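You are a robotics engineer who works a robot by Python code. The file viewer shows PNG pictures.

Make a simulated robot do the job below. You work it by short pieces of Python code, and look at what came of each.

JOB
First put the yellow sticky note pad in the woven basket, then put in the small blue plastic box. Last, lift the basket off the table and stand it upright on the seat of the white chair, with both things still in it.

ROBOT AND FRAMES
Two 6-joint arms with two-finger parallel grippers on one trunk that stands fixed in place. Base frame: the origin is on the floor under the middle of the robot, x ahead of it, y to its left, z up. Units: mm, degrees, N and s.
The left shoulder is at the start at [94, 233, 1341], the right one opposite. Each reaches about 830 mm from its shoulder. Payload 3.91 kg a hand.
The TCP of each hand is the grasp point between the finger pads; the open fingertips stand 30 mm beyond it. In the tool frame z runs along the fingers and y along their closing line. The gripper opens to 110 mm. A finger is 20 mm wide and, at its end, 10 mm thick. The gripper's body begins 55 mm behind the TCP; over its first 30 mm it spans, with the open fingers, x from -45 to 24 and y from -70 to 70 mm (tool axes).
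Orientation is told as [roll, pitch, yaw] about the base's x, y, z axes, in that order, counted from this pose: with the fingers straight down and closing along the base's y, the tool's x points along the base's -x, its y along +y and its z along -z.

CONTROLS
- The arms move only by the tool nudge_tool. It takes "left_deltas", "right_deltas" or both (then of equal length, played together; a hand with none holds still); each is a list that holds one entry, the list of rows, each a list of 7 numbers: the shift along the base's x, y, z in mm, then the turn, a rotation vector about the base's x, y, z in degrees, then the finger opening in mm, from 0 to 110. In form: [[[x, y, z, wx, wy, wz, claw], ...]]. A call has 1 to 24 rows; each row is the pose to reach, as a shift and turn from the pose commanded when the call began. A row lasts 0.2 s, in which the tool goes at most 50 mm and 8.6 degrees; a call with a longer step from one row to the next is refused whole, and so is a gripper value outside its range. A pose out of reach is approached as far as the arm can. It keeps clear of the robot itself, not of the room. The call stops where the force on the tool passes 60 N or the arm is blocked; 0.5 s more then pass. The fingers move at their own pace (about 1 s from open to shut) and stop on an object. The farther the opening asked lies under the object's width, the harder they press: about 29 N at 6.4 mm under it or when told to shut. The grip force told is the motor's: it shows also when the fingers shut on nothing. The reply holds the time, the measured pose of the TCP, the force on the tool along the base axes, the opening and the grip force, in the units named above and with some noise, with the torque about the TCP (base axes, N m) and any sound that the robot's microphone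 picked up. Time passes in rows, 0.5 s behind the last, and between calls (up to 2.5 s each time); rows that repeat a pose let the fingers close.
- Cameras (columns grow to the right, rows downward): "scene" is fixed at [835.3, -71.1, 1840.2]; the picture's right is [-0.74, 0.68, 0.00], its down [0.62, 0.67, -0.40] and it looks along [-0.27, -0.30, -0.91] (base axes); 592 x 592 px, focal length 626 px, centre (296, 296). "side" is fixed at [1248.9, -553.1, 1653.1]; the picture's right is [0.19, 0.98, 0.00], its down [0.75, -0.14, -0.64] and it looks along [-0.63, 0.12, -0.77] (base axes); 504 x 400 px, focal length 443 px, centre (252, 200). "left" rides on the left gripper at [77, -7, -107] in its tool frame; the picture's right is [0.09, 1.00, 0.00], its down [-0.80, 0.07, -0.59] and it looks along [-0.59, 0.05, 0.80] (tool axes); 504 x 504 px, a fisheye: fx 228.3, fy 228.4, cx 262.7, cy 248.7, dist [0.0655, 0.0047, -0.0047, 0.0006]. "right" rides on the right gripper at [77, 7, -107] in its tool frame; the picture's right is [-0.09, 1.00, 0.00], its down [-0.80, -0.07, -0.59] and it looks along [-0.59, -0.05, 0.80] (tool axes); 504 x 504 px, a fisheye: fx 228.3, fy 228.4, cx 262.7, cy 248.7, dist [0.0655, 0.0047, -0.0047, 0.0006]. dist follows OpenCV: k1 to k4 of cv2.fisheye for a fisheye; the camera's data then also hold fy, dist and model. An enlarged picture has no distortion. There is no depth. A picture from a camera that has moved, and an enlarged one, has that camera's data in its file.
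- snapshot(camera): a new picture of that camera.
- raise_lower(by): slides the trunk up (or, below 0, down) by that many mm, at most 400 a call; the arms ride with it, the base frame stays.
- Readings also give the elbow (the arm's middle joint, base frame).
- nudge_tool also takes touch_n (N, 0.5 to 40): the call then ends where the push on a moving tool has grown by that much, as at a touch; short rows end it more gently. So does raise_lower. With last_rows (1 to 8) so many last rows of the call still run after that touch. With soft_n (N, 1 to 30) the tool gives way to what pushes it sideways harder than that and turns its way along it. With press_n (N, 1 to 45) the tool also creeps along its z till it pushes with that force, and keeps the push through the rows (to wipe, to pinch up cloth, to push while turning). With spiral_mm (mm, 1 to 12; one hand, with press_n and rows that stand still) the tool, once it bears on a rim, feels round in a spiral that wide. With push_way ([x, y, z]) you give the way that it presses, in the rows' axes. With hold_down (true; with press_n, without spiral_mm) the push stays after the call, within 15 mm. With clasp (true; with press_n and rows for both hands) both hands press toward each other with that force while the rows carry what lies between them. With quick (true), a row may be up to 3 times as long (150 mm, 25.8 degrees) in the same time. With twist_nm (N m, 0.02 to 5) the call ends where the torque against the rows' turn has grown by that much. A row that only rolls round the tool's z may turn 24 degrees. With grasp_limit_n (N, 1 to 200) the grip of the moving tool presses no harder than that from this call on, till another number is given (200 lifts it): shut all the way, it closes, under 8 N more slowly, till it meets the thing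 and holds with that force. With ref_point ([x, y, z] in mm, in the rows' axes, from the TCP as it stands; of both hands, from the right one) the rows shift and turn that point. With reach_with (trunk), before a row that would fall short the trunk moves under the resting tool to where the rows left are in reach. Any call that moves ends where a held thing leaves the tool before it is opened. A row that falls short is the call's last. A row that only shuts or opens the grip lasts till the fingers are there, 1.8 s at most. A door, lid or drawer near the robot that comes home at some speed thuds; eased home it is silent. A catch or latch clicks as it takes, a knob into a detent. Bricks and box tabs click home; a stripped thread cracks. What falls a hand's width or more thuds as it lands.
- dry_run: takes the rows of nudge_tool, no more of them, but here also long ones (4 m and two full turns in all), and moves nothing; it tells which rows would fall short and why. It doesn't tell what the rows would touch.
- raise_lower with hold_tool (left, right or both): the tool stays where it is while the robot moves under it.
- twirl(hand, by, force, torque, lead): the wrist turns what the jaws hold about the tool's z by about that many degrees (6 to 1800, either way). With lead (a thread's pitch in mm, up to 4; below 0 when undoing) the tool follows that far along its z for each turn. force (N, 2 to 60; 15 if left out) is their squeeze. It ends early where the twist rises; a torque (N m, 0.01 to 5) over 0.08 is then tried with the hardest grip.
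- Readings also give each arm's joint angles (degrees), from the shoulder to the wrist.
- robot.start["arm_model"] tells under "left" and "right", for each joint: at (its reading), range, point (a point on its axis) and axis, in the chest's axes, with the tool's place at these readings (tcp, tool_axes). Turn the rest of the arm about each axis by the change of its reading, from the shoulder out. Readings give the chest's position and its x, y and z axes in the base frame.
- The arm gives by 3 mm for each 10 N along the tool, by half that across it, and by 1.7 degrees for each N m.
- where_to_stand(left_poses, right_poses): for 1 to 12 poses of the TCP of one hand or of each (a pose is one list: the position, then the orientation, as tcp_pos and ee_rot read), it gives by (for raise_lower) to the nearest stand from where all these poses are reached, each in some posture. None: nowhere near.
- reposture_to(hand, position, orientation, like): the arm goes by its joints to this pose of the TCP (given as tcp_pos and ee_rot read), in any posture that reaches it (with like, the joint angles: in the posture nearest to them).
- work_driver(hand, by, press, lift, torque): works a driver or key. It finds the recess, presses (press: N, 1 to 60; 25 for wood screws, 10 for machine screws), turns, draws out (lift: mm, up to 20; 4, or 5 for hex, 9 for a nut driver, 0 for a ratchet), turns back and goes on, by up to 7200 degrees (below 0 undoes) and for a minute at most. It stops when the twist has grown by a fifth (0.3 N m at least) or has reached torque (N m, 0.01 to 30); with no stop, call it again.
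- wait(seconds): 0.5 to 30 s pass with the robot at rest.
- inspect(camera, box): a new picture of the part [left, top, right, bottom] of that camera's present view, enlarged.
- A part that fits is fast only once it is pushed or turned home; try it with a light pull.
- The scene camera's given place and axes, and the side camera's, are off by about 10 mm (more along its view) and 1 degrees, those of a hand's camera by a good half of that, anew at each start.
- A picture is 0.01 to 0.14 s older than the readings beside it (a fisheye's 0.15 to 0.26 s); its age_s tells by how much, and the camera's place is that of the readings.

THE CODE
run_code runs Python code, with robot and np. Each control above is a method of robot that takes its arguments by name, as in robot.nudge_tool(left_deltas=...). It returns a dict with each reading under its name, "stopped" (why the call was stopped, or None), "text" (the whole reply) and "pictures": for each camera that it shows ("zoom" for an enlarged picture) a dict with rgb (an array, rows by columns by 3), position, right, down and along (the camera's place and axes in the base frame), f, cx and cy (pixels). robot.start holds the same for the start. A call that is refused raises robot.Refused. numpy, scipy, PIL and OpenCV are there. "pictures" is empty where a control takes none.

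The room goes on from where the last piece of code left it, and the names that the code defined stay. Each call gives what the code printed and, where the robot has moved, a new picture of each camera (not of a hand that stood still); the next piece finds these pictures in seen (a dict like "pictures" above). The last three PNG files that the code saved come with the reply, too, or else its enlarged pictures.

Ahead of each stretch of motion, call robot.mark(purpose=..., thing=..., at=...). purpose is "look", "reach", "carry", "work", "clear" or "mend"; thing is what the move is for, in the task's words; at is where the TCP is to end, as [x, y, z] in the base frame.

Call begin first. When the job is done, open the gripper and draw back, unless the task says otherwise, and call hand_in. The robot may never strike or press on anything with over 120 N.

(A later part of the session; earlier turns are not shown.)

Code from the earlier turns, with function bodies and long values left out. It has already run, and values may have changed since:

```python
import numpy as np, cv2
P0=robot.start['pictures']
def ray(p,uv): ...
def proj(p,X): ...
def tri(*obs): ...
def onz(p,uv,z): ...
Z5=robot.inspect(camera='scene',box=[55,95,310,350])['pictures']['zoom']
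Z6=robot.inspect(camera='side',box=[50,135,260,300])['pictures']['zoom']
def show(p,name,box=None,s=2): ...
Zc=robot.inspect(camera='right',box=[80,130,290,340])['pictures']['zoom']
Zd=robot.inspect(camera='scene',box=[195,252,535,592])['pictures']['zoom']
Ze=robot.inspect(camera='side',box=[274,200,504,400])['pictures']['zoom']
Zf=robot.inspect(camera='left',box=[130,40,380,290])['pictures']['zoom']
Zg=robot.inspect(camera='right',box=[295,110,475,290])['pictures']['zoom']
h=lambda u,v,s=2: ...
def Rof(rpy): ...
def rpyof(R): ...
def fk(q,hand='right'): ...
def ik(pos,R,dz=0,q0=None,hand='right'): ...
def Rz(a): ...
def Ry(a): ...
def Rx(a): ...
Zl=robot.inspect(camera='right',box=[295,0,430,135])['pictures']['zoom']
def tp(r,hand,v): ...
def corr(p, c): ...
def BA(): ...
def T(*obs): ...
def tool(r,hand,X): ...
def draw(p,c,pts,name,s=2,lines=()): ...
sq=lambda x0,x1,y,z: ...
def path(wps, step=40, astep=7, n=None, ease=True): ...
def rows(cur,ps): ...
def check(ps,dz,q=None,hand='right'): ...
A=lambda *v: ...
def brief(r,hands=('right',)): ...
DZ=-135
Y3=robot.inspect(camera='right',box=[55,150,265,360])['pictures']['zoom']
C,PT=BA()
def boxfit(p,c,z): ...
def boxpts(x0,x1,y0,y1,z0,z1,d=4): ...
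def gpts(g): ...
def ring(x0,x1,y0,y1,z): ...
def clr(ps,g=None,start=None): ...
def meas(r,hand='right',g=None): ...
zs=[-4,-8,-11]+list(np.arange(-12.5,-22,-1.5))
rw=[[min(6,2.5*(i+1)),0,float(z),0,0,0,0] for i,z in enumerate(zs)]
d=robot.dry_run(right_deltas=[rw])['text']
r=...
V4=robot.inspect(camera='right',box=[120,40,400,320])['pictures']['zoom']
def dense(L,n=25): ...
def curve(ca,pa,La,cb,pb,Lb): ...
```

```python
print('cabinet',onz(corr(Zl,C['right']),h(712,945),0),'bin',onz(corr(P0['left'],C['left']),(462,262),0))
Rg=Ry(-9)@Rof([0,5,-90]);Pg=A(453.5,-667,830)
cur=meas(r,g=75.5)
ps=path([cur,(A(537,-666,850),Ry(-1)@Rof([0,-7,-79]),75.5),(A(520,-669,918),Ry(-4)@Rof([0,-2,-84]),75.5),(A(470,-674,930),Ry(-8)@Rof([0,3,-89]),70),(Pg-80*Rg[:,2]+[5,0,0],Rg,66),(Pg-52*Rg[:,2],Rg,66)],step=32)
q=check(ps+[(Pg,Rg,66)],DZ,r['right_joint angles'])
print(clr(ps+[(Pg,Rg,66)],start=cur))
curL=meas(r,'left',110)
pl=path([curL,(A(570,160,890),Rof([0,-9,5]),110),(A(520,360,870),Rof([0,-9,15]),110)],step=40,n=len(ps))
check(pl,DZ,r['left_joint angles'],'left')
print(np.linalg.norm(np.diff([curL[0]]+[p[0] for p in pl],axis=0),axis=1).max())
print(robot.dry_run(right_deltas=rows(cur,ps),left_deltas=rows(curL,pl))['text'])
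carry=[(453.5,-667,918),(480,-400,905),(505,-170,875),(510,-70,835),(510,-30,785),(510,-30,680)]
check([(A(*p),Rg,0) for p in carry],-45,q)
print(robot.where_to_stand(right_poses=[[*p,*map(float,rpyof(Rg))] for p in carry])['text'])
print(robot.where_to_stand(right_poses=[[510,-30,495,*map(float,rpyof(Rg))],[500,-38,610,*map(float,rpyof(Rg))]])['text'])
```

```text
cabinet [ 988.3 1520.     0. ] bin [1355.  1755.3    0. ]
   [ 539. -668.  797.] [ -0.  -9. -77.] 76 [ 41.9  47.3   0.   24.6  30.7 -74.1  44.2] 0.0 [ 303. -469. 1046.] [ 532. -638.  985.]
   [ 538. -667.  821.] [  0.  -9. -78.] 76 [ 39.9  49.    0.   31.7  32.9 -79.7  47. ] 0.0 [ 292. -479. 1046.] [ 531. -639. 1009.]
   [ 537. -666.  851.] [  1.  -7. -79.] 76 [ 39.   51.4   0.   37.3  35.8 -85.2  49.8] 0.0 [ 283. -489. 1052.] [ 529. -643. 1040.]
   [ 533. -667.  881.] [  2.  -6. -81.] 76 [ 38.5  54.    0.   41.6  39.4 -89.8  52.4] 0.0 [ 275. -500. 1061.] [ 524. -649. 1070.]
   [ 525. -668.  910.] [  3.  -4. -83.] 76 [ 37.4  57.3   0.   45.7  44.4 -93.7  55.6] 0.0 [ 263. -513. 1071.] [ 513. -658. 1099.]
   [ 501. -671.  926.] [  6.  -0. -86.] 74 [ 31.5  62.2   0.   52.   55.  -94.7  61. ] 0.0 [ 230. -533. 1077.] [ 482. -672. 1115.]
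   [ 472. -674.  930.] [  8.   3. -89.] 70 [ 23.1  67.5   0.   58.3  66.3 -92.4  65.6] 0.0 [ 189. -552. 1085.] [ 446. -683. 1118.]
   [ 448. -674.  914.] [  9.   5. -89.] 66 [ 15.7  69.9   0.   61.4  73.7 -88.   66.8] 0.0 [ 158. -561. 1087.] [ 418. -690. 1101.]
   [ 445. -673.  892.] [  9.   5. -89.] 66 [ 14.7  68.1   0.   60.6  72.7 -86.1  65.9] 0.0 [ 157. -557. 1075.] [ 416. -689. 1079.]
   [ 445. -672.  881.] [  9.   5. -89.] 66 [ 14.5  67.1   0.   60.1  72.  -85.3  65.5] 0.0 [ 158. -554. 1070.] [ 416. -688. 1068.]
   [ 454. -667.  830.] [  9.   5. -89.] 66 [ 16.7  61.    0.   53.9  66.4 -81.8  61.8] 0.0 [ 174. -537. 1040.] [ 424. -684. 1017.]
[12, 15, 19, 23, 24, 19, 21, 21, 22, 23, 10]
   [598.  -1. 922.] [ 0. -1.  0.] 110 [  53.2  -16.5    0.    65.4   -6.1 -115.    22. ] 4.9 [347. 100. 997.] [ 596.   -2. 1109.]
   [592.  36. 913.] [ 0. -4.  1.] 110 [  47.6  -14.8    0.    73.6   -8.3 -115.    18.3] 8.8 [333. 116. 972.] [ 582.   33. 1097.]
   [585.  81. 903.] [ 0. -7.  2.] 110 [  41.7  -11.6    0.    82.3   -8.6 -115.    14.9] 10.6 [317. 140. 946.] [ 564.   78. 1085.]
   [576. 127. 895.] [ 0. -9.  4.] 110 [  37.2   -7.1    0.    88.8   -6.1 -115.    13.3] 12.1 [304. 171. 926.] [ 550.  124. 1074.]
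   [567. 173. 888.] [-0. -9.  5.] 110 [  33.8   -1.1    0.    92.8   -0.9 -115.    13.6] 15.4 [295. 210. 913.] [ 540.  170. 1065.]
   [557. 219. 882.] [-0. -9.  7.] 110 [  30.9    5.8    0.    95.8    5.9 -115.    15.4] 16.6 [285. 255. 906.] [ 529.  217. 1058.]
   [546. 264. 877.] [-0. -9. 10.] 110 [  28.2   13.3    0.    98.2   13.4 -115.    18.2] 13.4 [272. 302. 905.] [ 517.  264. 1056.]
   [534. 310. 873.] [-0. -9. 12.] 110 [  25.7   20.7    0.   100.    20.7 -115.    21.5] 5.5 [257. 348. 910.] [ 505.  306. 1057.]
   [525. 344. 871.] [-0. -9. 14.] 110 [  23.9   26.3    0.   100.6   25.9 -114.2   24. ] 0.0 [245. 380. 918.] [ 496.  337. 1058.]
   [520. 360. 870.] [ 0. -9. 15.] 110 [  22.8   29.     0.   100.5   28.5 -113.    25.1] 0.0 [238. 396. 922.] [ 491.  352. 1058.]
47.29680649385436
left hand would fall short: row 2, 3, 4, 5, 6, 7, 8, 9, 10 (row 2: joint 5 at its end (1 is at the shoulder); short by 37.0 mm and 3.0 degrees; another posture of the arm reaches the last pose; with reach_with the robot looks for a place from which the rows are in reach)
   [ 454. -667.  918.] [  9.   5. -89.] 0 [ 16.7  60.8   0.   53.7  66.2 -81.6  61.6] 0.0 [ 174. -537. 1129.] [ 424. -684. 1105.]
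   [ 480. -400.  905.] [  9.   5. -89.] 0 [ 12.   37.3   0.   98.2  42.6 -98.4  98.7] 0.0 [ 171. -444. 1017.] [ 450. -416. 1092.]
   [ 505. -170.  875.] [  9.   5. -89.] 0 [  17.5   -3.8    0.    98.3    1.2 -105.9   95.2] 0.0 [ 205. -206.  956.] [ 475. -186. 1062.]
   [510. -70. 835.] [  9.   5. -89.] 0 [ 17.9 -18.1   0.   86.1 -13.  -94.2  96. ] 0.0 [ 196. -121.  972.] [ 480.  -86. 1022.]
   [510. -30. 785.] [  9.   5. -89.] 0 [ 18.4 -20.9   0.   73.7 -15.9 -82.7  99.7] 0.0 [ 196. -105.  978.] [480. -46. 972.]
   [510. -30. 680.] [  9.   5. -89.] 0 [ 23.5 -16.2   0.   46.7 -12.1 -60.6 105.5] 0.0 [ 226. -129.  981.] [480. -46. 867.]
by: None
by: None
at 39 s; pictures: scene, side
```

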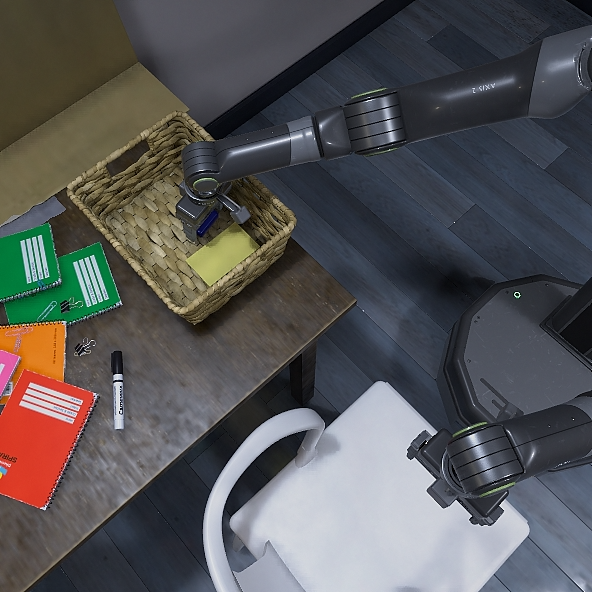

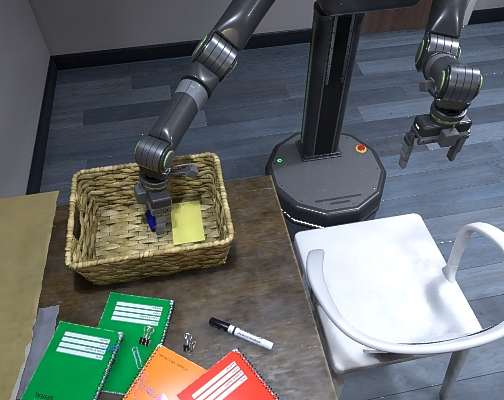

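```python
def wts(*ps): return robot.where_to_stand(right_poses=[[*map(float,p),*map(float,rpyof(R))] for p,R in ps])['text']
print('grasp',wts((Pg,Rg)))
for p in [(480,-400,905),(505,-170,875),(510,-70,835),(510,-30,785),(510,-30,680),(510,-30,495),(510,-60,495),(510,-100,495),(510,-150,495),(550,-30,495),(600,-30,495)]:
    print(p,[wts((p,Ry(-9)@Rof([0,roll,-90]))) for roll in (0,5,12,20,30)])
```

```text
grasp by: -200.0
(480, -400, 905) ['by: 0.0', 'by: 0.0', 'by: 0.0', 'by: 0.0', 'by: 0.0']
(505, -170, 875) ['by: 100.0', 'by: 100.0', 'by: 100.0', 'by: 0.0', 'by: 0.0']
(510, -70, 835) ['by: None', 'by: None', 'by: None', 'by: 200.0', 'by: 0.0']
(510, -30, 785) ['by: None', 'by: None', 'by: None', 'by: None', 'by: 200.0']
(510, -30, 680) ['by: None', 'by: None', 'by: None', 'by: 100.0', 'by: None']
(510, -30, 495) ['by: None', 'by: None', 'by: None', 'by: None', 'by: -100.0']
(510, -60, 495) ['by: None', 'by: None', 'by: None', 'by: -100.0', 'by: -300.0']
(510, -100, 495) ['by: None', 'by: -100.0', 'by: -200.0', 'by: -200.0', 'by: -300.0']
(510, -150, 495) ['by: -200.0', 'by: -200.0', 'by: -200.0', 'by: -200.0', 'by: -300.0']
(550, -30, 495) ['by: None', 'by: None', 'by: None', 'by: -200.0', 'by: -300.0']
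(600, -30, 495) ['by: -200.0', 'by: None', 'by: None', 'by: None', 'by: -200.0']
at 39 s; pictures: scene, side
```

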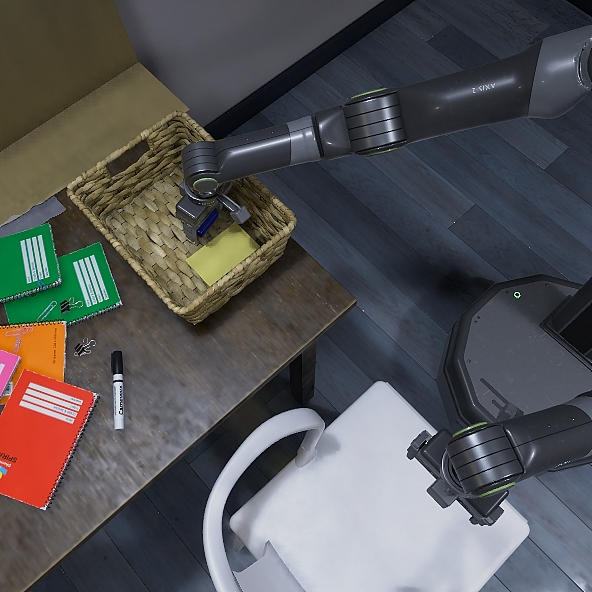

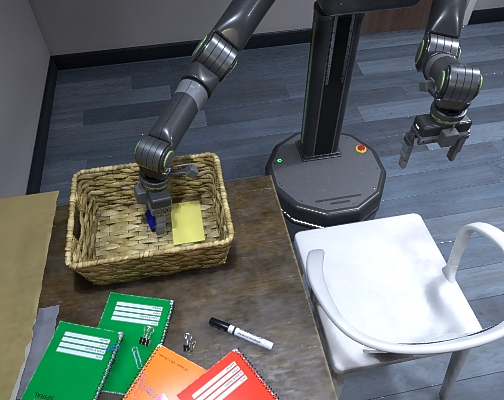

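```python
pl=path([curL,(A(590,70,880),Rof([0,-9,2]),110),(A(570,200,850),Rof([0,-13,5]),110),(A(540,340,850),Rof([0,-10,10]),110)],step=40,n=len(ps))
check(pl,DZ,r['left_joint angles'],'left')
print(np.linalg.norm(np.diff([curL[0]]+[p[0] for p in pl],axis=0),axis=1).max())
print(robot.dry_run(right_deltas=rows(cur,ps+[(Pg,Rg,66)]),left_deltas=rows(curL,pl+pl[-1:]))['text'])
for roll in (0,5,12):
    R_=Ry(-9)@Rof([0,roll,-90])
    cs=[(Pg+[0,0,90],R_,66),(Pg+[0,0,50],R_,66)]+[(A(*p)-[0,0,90],R_,66) for p in carry]
    ls=[pl[3],pl[6]]+[pl[-1]]*len(carry)
    print(roll,robot.dry_run(right_deltas=rows(cur,cs),left_deltas=rows(curL,ls))['text'])
```

```text
[599.  -4. 916.] [ 0. -2.  0.] 110 [  52.4  -17.1    0.    66.2   -7.  -114.8   21.7] 0.0 [344.  98. 994.] [ 592.   -4. 1106.]
   [595.  28. 898.] [ 0. -6.  1.] 110 [  46.2  -16.     0.    73.9  -10.2 -113.    17.8] 0.0 [325. 110. 967.] [ 576.   27. 1087.]
   [590.  70. 880.] [ 0. -9.  2.] 110 [  40.1  -13.3    0.    81.2  -10.8 -111.2   14.3] 0.0 [307. 132. 940.] [ 560.   69. 1068.]
   [584. 113. 866.] [ -0. -11.   3.] 110 [  35.5   -9.3    0.    86.6   -8.6 -110.2   12.2] 0.0 [294. 160. 921.] [ 548.  111. 1053.]
   [577. 156. 855.] [  0. -12.   4.] 110 [  31.8   -4.2    0.    90.8   -4.7 -109.3   11.4] 0.0 [282. 193. 906.] [ 537.  154. 1040.]
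   [570. 201. 850.] [ -0. -13.   5.] 110 [  29.2    1.9    0.    94.     0.9 -109.5   11.9] 0.0 [273. 233. 898.] [ 527.  198. 1035.]
   [561. 246. 850.] [ -0. -13.   6.] 110 [  27.3    8.8    0.    96.1    7.7 -110.1   13.5] 0.0 [266. 276. 896.] [ 519.  242. 1035.]
   [552. 291. 850.] [ -0. -12.   8.] 110 [  25.6   16.1    0.    97.    15.1 -110.    15.7] 0.0 [258. 321. 901.] [ 513.  286. 1036.]
   [544. 324. 850.] [ -0. -11.   9.] 110 [  24.5   21.6    0.    96.7   20.7 -109.6   17.3] 0.0 [250. 353. 908.] [ 509.  319. 1037.]
   [540. 340. 850.] [  0. -10.  10.] 110 [  24.    24.1    0.    96.2   23.3 -109.4   17.9] 0.0 [247. 368. 913.] [ 507.  334. 1037.]
45.76931098737492
every row is in reach
0 right hand would fall short: row 6, 7, 8 (row 6: the arm would meet the robot's body; short by 87.0 mm and 0.0 degrees; no clear posture reaches the last pose from here; with reach_with the robot looks for a place from which the rows are in reach)
5 right hand would fall short: row 6, 7, 8 (row 6: the arm would meet the robot's body; short by 70.0 mm and 0.0 degrees; the last pose is in reach with the trunk moved by 50.0 mm; with reach_with the robot looks for a place from which the rows are in reach)
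12 right hand would fall short: row 6, 7, 8 (row 6: the arm would meet the robot's body; short by 42.0 mm and 0.0 degrees; the last pose is in reach with the trunk moved by 50.0 mm; with reach_with the robot looks for a place from which the rows are in reach)
at 39 s; pictures: scene, side
```

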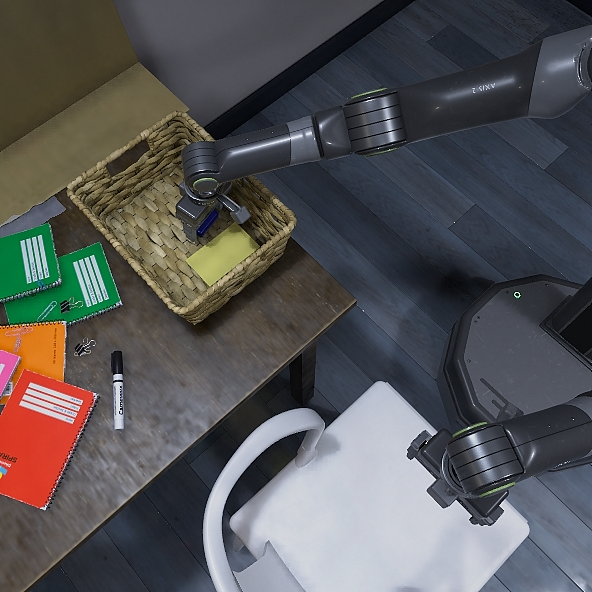

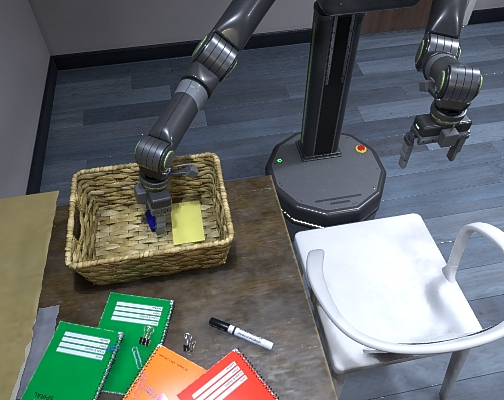

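```python
Rg=Ry(-9)@Rof([0,0,-90]);Pg=A(453.5,-667,829)
BC=A(579,-668,740);off=Pg-BC
def bpose(c,yaw,g=0): return (A(*c)+Rz(yaw)@off,Rz(yaw)@Rg,g)
way=[((579,-668,800),0),((582,-560,800),8),((590,-400,800),30),((600,-240,795),58),((605,-100,775),82),((605,-20,720),90),((605,-18,680),90)]
cp=[bpose(*w,66) for w in way]
for dz in (-75,):
    print(dz);q2=check(cp,dz,q)
for dz in (-300,-330,-360): check([bpose((605,-18,408),90)],dz,q2)
ps=path([cur,(A(537,-666,850),Ry(-1)@Rof([0,-8,-79]),75.5),(A(520,-667,918),Ry(-4)@Rof([0,-4,-84]),75.5),(A(470,-667,930),Ry(-8)@Rof([0,-1,-89]),70),(Pg-80*Rg[:,2]+[5,0,0],Rg,66),(Pg-52*Rg[:,2],Rg,66)],step=32,n=12)
print(clr(ps+[(Pg,Rg,66)],start=cur))
pl=path([curL,(A(588,70,882),Rof([0,-9,2]),110),(A(555,220,860),Rof([0,-14,6]),110),(A(490,410,880),Rof([0,-10,12]),110)],step=40,n=len(ps))
print(np.linalg.norm(np.diff([curL[0]]+[p[0] for p in pl],axis=0),axis=1).max())
print(robot.dry_run(right_deltas=rows(cur,ps+[(Pg,Rg,66)]),left_deltas=rows(curL,pl+pl[-1:]))['text'])
cs=[(Pg+[0,0,90],Rg,66),(Pg+[0,0,50],Rg,66)]+[(p-[0,0,60],R_,g) for p,R_,g in cp]+[bpose((605,-18,408+205),90,66)]
ls=[pl[3],pl[6]]+[pl[-1]]*(len(cs)-2)
print(robot.dry_run(right_deltas=rows(cur,cs),left_deltas=rows(curL,ls))['text'])
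```

```text
-75
   [ 454. -667.  889.] [  9.  -0. -90.] 66 [ 14.4  60.9   0.   59.2  62.  -79.9  66.5] 0.0 [ 164. -538. 1096.] [ 424. -667. 1077.]
   [ 458. -576.  889.] [  9.   0. -82.] 66 [  8.8  57.8   0.   79.4  59.3 -84.1  75.2] 0.0 [ 142. -530. 1073.] [ 428. -581. 1077.]
   [ 481. -462.  889.] [  9.   0. -60.] 66 [ 12.7  46.    0.   91.6  50.5 -95.3  65. ] 0.0 [ 170. -484. 1023.] [ 455. -477. 1077.]
   [ 533. -346.  884.] [  9.   0. -32.] 66 [  23.4   27.7    0.    89.    36.1 -106.1   40. ] 0.0 [ 242. -388.  980.] [ 517. -371. 1072.]
   [ 587. -224.  864.] [ 9.  0. -8.] 66 [  33.9   10.1    0.    75.    20.5 -105.6   16.6] 0.0 [ 302. -279.  981.] [ 582. -254. 1052.]
   [ 604. -146.  809.] [9. 0. 0.] 66 [ 38.    0.7   0.   58.7  12.4 -94.    9.4] 0.0 [ 317. -218.  989.] [ 604. -175.  997.]
   [ 604. -144.  769.] [9. 0. 0.] 66 [ 38.4   0.3   0.   50.   12.1 -85.9   8. ] 0.0 [ 318. -215.  991.] [ 604. -173.  957.]
   [ 604. -144.  497.] [9. 0. 0.] 0 [ 41.3   0.3   0.   35.4  13.  -74.1   5.8] 0.0 [ 331. -211.  778.] [ 604. -173.  685.]
   [ 604. -144.  497.] [9. 0. 0.] 0 [ 39.1   0.3   0.   45.5  12.3 -82.    7.3] 0.0 [ 321. -214.  739.] [ 604. -173.  685.]
   [ 604. -144.  497.] [9. 0. 0.] 0 [ 38.2   0.3   0.   53.1  12.1 -88.6   8.5] 0.0 [ 317. -215.  705.] [ 604. -173.  685.]
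[12, 14, 17, 21, 24, 24, 20, 20, 22, 22, 23, 23, 12]
44.52662281928914
every row is in reach
every row is in reach
at 39 s; pictures: scene, side
```

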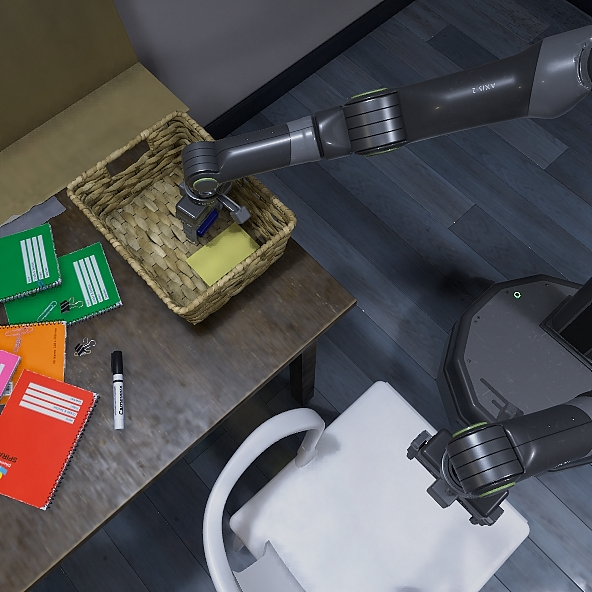

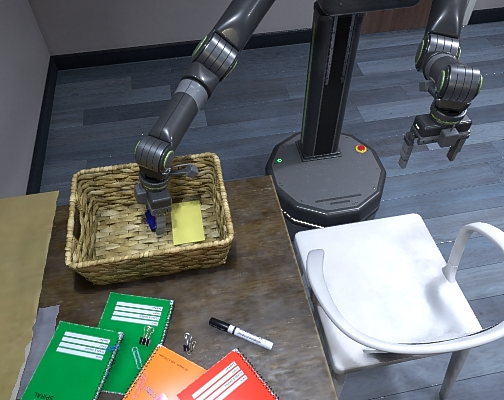

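```python
robot.mark(purpose='reach',thing='woven basket',at=list(map(float,Pg)))
r=robot.nudge_tool(right_deltas=rows(cur,ps),left_deltas=rows(curL,pl));brief(r,('right','left'));S7=r
U1=robot.inspect(camera='right',box=[120,40,400,320])['pictures']['zoom']
U2=robot.inspect(camera='side',box=[70,80,260,290])['pictures']['zoom']
U3=robot.inspect(camera='scene',box=[130,50,330,250])['pictures']['zoom']
rimline=[[A(x_,y_,863) for y_ in np.arange(-740,-590,10.)] for x_ in (440,456)]
draw(U1,'right',[],'a.png',2,rimline);show(U2,'b.png');show(U3,'c.png',s=1.5)
```

```text
t 42.7 stopped None chest [3.5, -0.8, 1199.7] [-694.0, 246.0]
  right ('tcp_pos', [444.0, -664.9, 882.1]) ('ee_rot', [8.7, 0.0, -90.0]) ('ft_force', [0.1, 0.0, 0.1]) ('torque', [0.05, 0.0, -0.01]) ('grip_width', 67.5) ('gripper_force', 0.0) ('joint angles', [10.8, 67.6, 0.0, 67.4, 68.4, -82.9, 71.8]) ('elbow', [142.6, -555.8, 1073.7])
  left ('tcp_pos', [488.5, 411.8, 875.9]) ('ee_rot', [0.1, -10.2, 12.0]) ('ft_force', [-0.3, -0.3, 0.7]) ('torque', [0.0, -0.02, -0.01]) ('grip_width', 109.9) ('gripper_force', 0.1) ('joint angles', [15.9, 40.6, 0.0, 104.3, 40.0, -106.5, 24.7]) ('elbow', [189.3, 457.7, 950.8])
["left joints allow a turn about the tool's z of: [190.0, -140.0]", "right joints allow a turn about the tool's z of: [100.0, -240.0]"]
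at 43 s; pictures: scene, right, left, side, a.png, b.png, c.png
```

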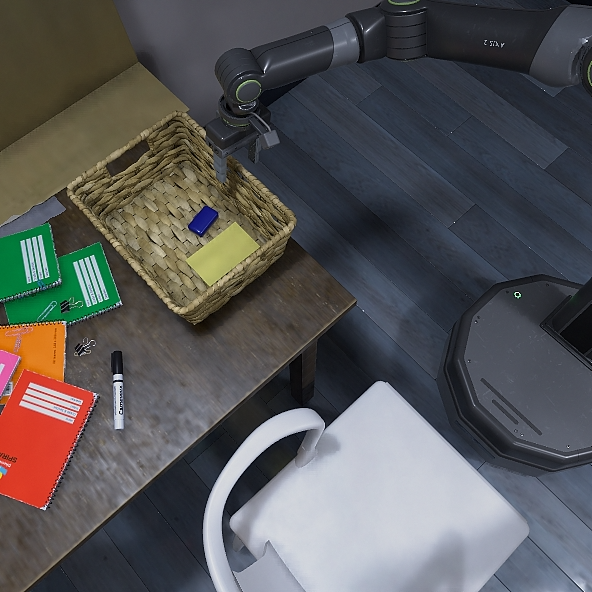

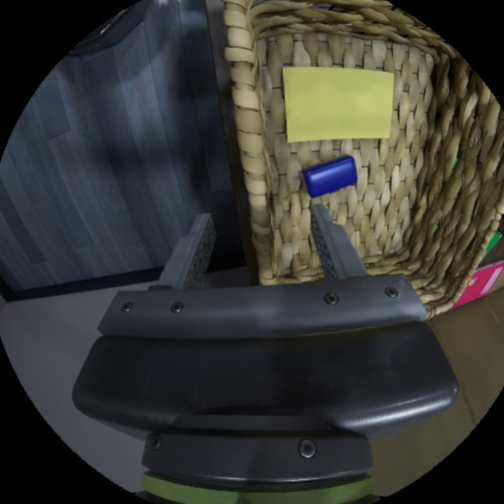

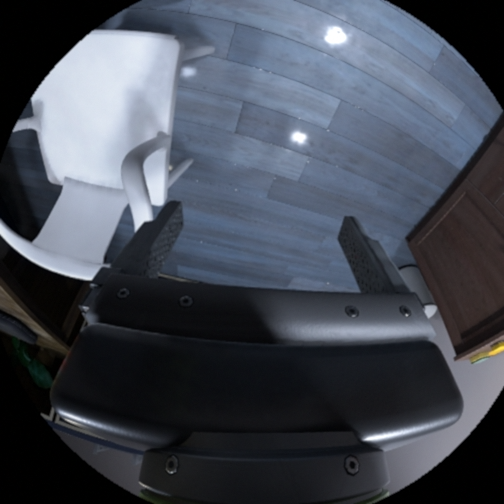

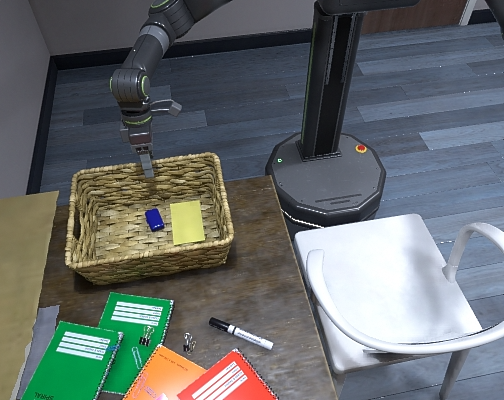

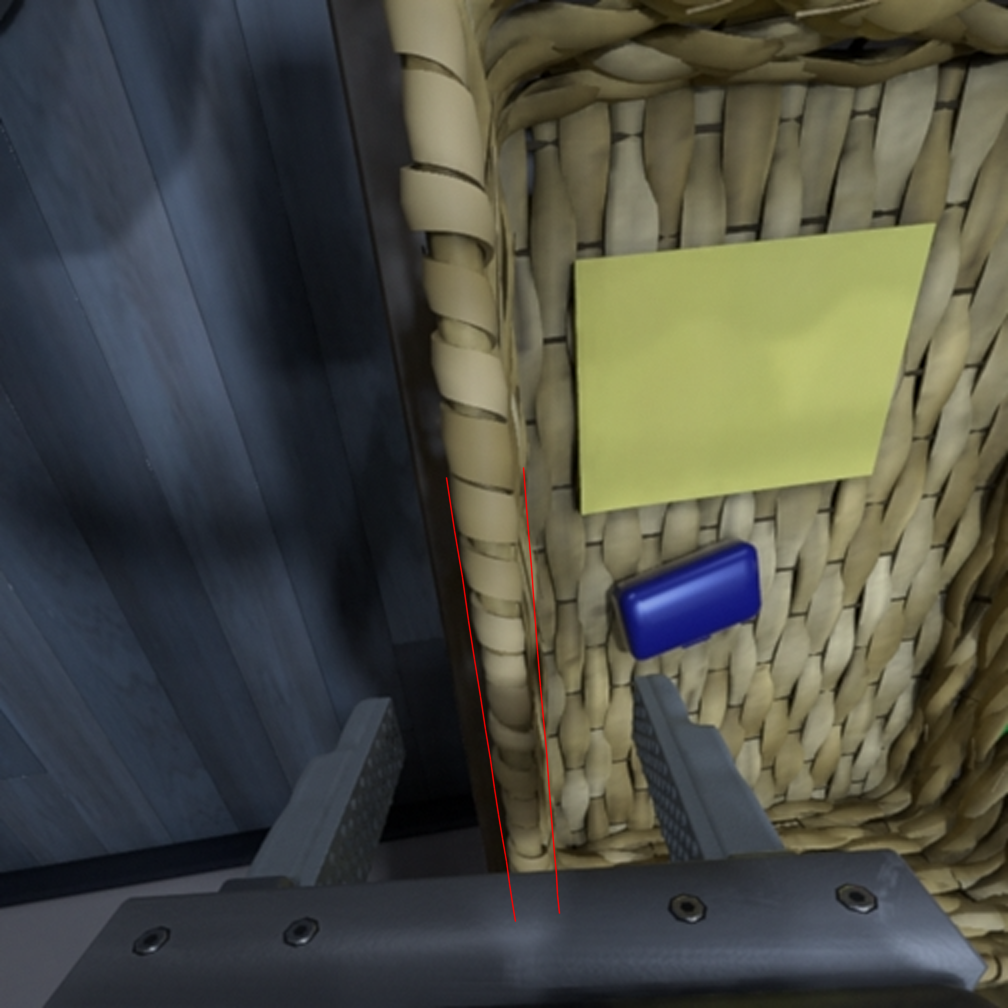

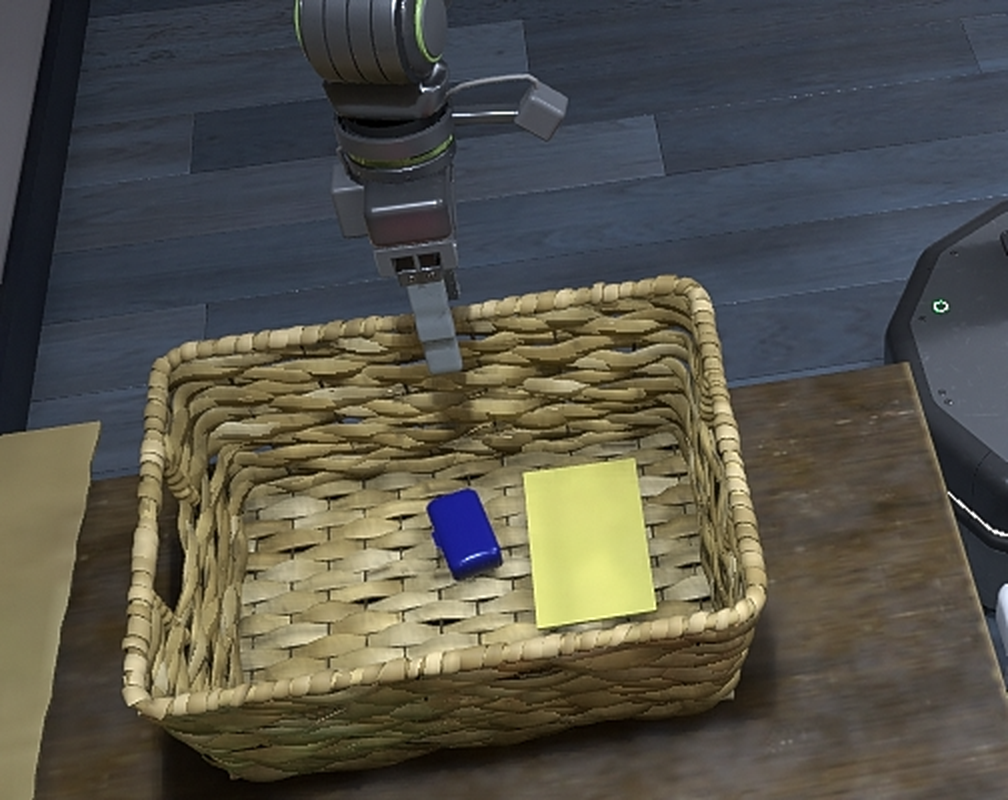

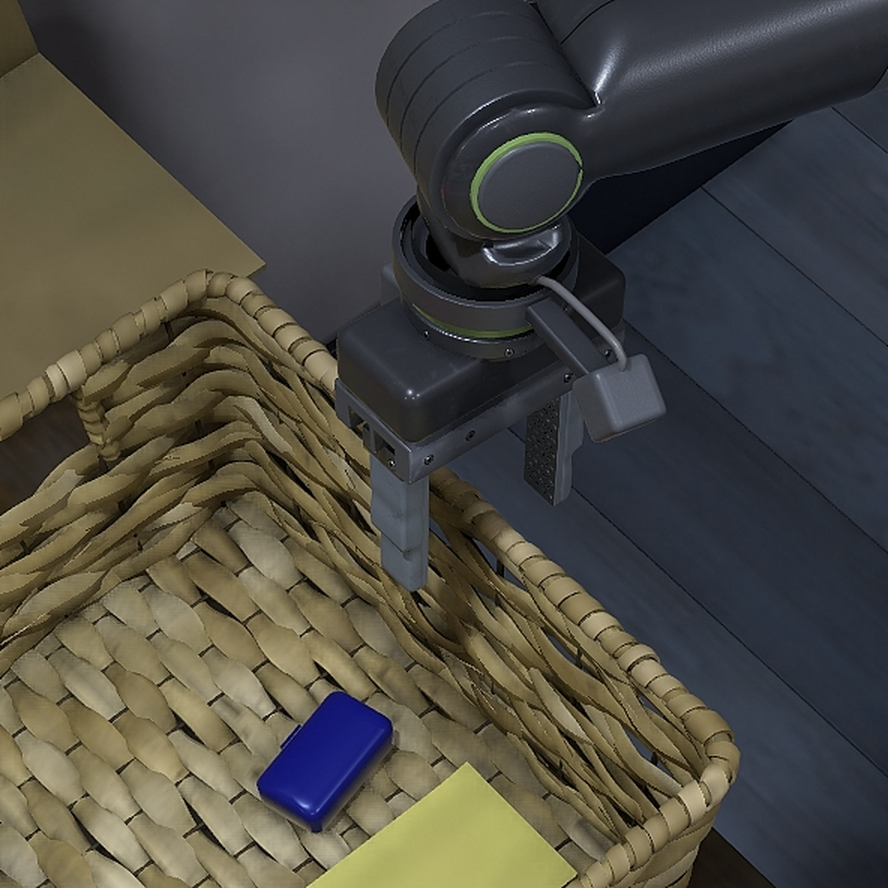

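```python
def onx(p,uv,x):
    o,d=ray(p,uv);return (o+d*(x-o[0])/d[0]).round(1)
print([onx(corr(Z6,C['side']),uv,447.5) for uv in [(190,75),(240,68),(300,59)]])
cur=meas(r,g=66);Pg=A(453,-666,828)
ps=path([cur,(Pg,Rg,42)],n=8,ease=False)
r=robot.nudge_tool(right_deltas=rows(cur,ps),touch_n=4);brief(r)
if r['stopped'] is None:
    r=robot.nudge_tool(right_deltas=[[[0,0,0,0,0,0,0]]],grasp_limit_n=200);brief(r)
S8=r
U4=robot.inspect(camera='right',box=[120,40,400,320])['pictures']['zoom']
U5=robot.inspect(camera='side',box=[50,100,260,300])['pictures']['zoom']
show(U4,'a.png');show(U5,'b.png')
```

```text
[array([ 447.5, -711.3,  864.9]), array([ 447.5, -661. ,  865. ]), array([ 447.5, -599.8,  866.1])]
t 46.2 stopped None chest [3.7, -0.9, 1199.7] [-694.0, 246.0]
  right ('tcp_pos', [454.1, -667.5, 825.3]) ('ee_rot', [9.2, -0.4, -90.2]) ('ft_force', [-0.3, -0.9, 0.2]) ('torque', [-0.02, -0.02, 0.01]) ('grip_width', 41.4) ('gripper_force', 0.0) ('joint angles', [13.8, 60.5, 0.0, 59.3, 61.8, -78.8, 66.6]) ('elbow', [163.0, -536.1, 1037.4])
["right joints allow a turn about the tool's z of: [100.0, -230.0]"]
t 47.2 stopped None chest [3.7, -0.7, 1199.7] [-694.0, 246.0]
  right ('tcp_pos', [456.2, -667.8, 827.4]) ('ee_rot', [10.4, -0.1, -90.1]) ('ft_force', [2.2, 0.7, 0.3]) ('torque', [-0.04, -0.79, -0.02]) ('grip_width', 12.3) ('gripper_force', 28.9) ('joint angles', [13.3, 60.8, 0.0, 59.6, 62.7, -77.5, 66.5]) ('elbow', [159.1, -537.8, 1040.3])
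["right joints allow a turn about the tool's z of: [100.0, -230.0]"]
at 47 s; pictures: scene, right, side, a.png, b.png
```

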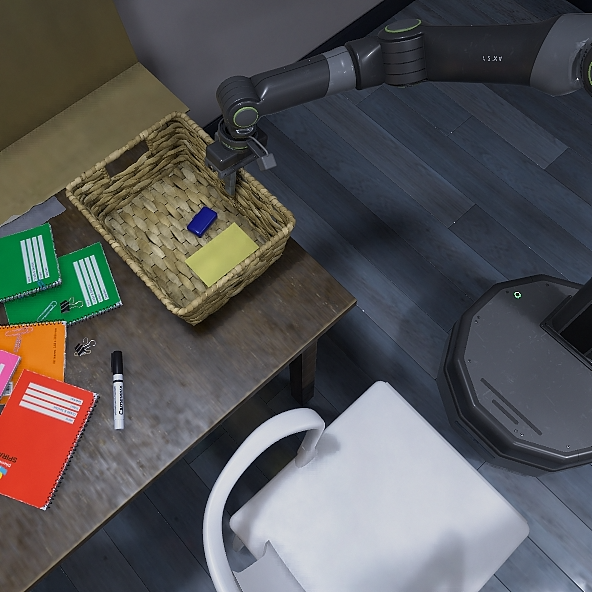

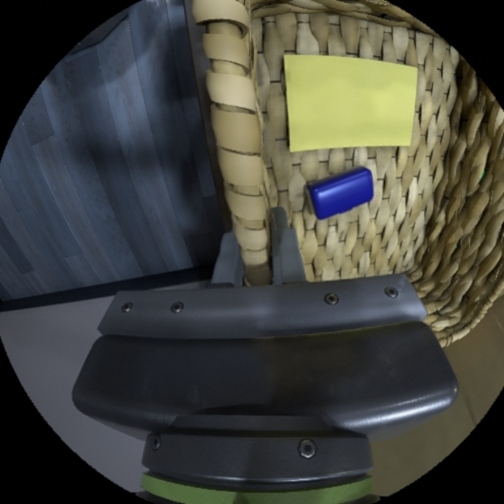

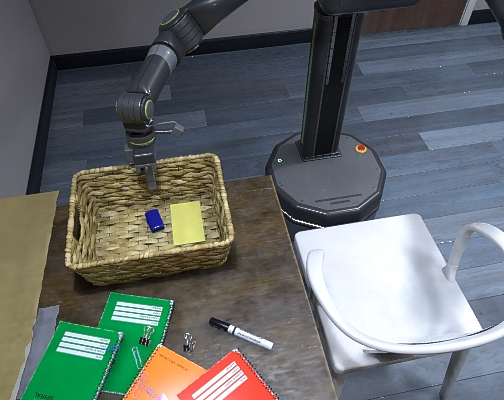

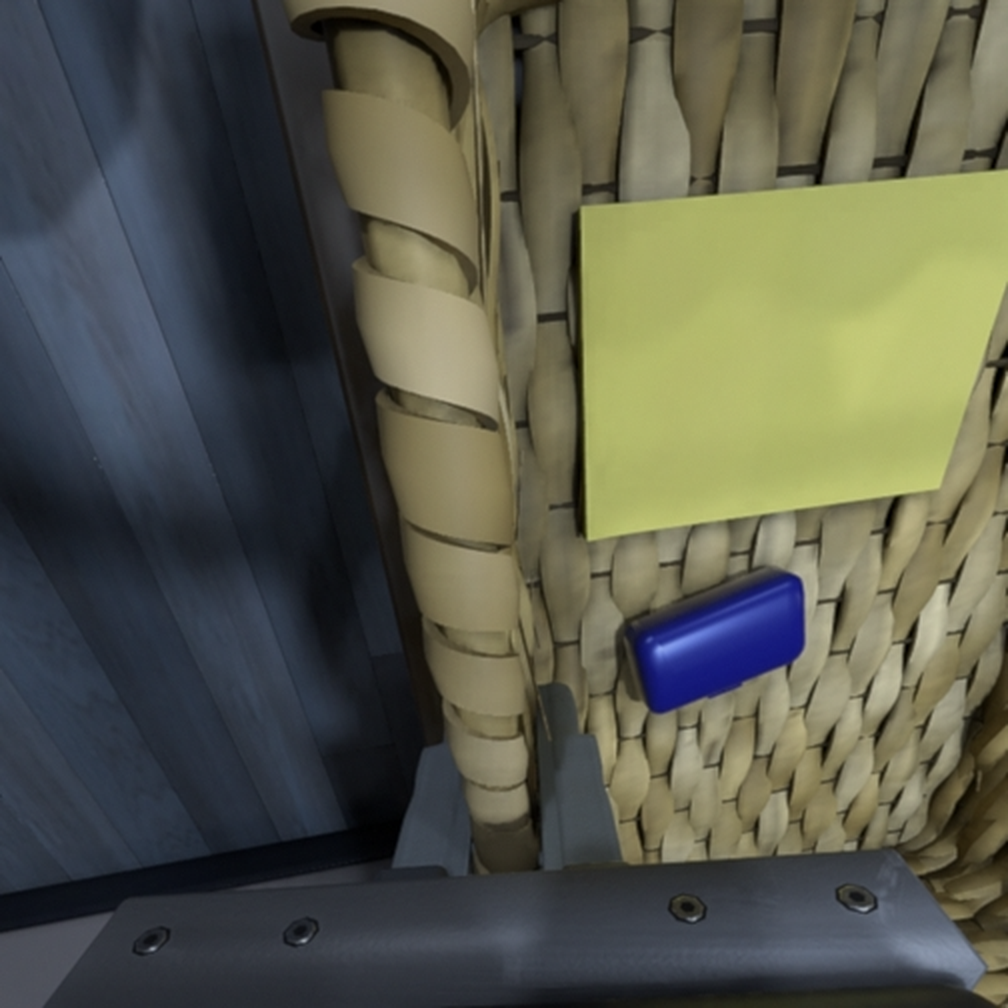

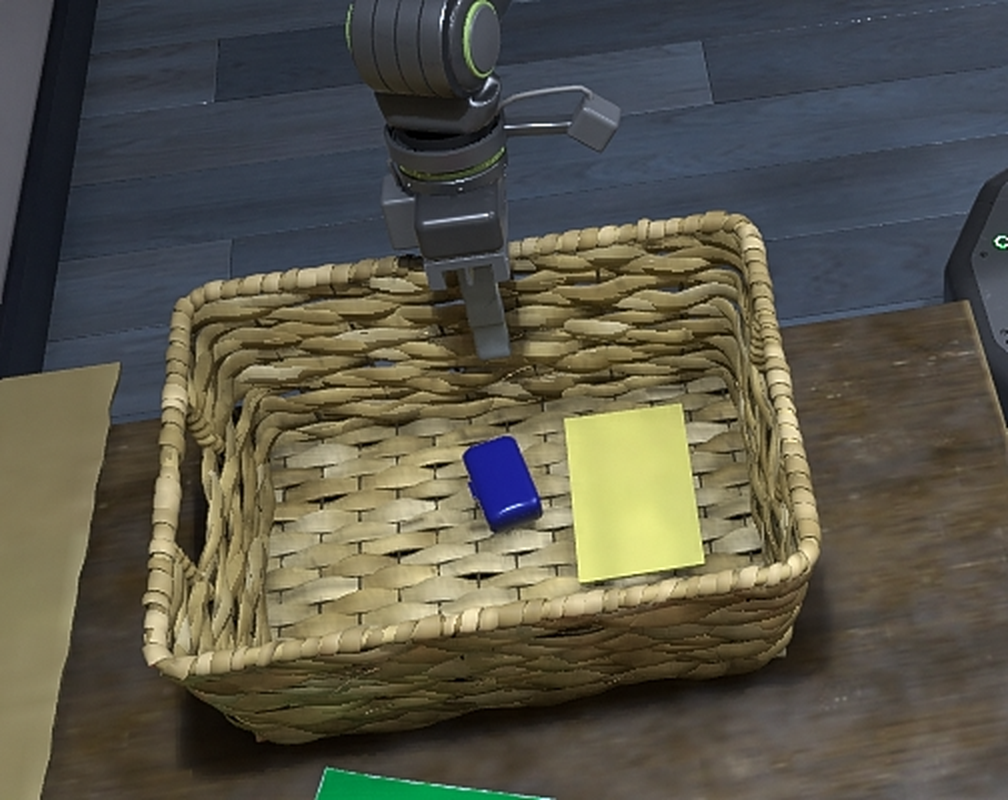

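```python
robot.mark(purpose='carry',thing='woven basket',at=[604,-143,498])
rw=[[0,0,z,0,-a,0,0] for z,a in [(3,1),(9,2),(18,2.7),(29,3),(39,3),(45,3)]]
r=robot.nudge_tool(right_deltas=[rw]);brief(r);S9=r
U6=robot.inspect(camera='right',box=[120,20,440,340])['pictures']['zoom']
U7=robot.inspect(camera='side',box=[50,100,260,300])['pictures']['zoom']
U8=robot.inspect(camera='scene',box=[45,75,310,340])['pictures']['zoom']
show(U6,'a.png');show(U7,'b.png');show(U8,'c.png')
```

```text
t 49.5 stopped None chest [5.3, -1.7, 1198.6] [-694.0, 246.0]
  right ('tcp_pos', [455.0, -666.6, 870.2]) ('ee_rot', [12.2, 0.0, -90.1]) ('ft_force', [0.1, -0.2, -3.5]) ('torque', [0.0, 0.56, -0.03]) ('grip_width', 12.3) ('gripper_force', 29.3) ('joint angles', [10.7, 66.2, 0.0, 66.0, 68.5, -78.5, 70.6]) ('elbow', [140.6, -552.2, 1067.0])
["right joints allow a turn about the tool's z of: [100.0, -240.0]"]
at 49 s; pictures: scene, right, side, a.png, b.png, c.png
```

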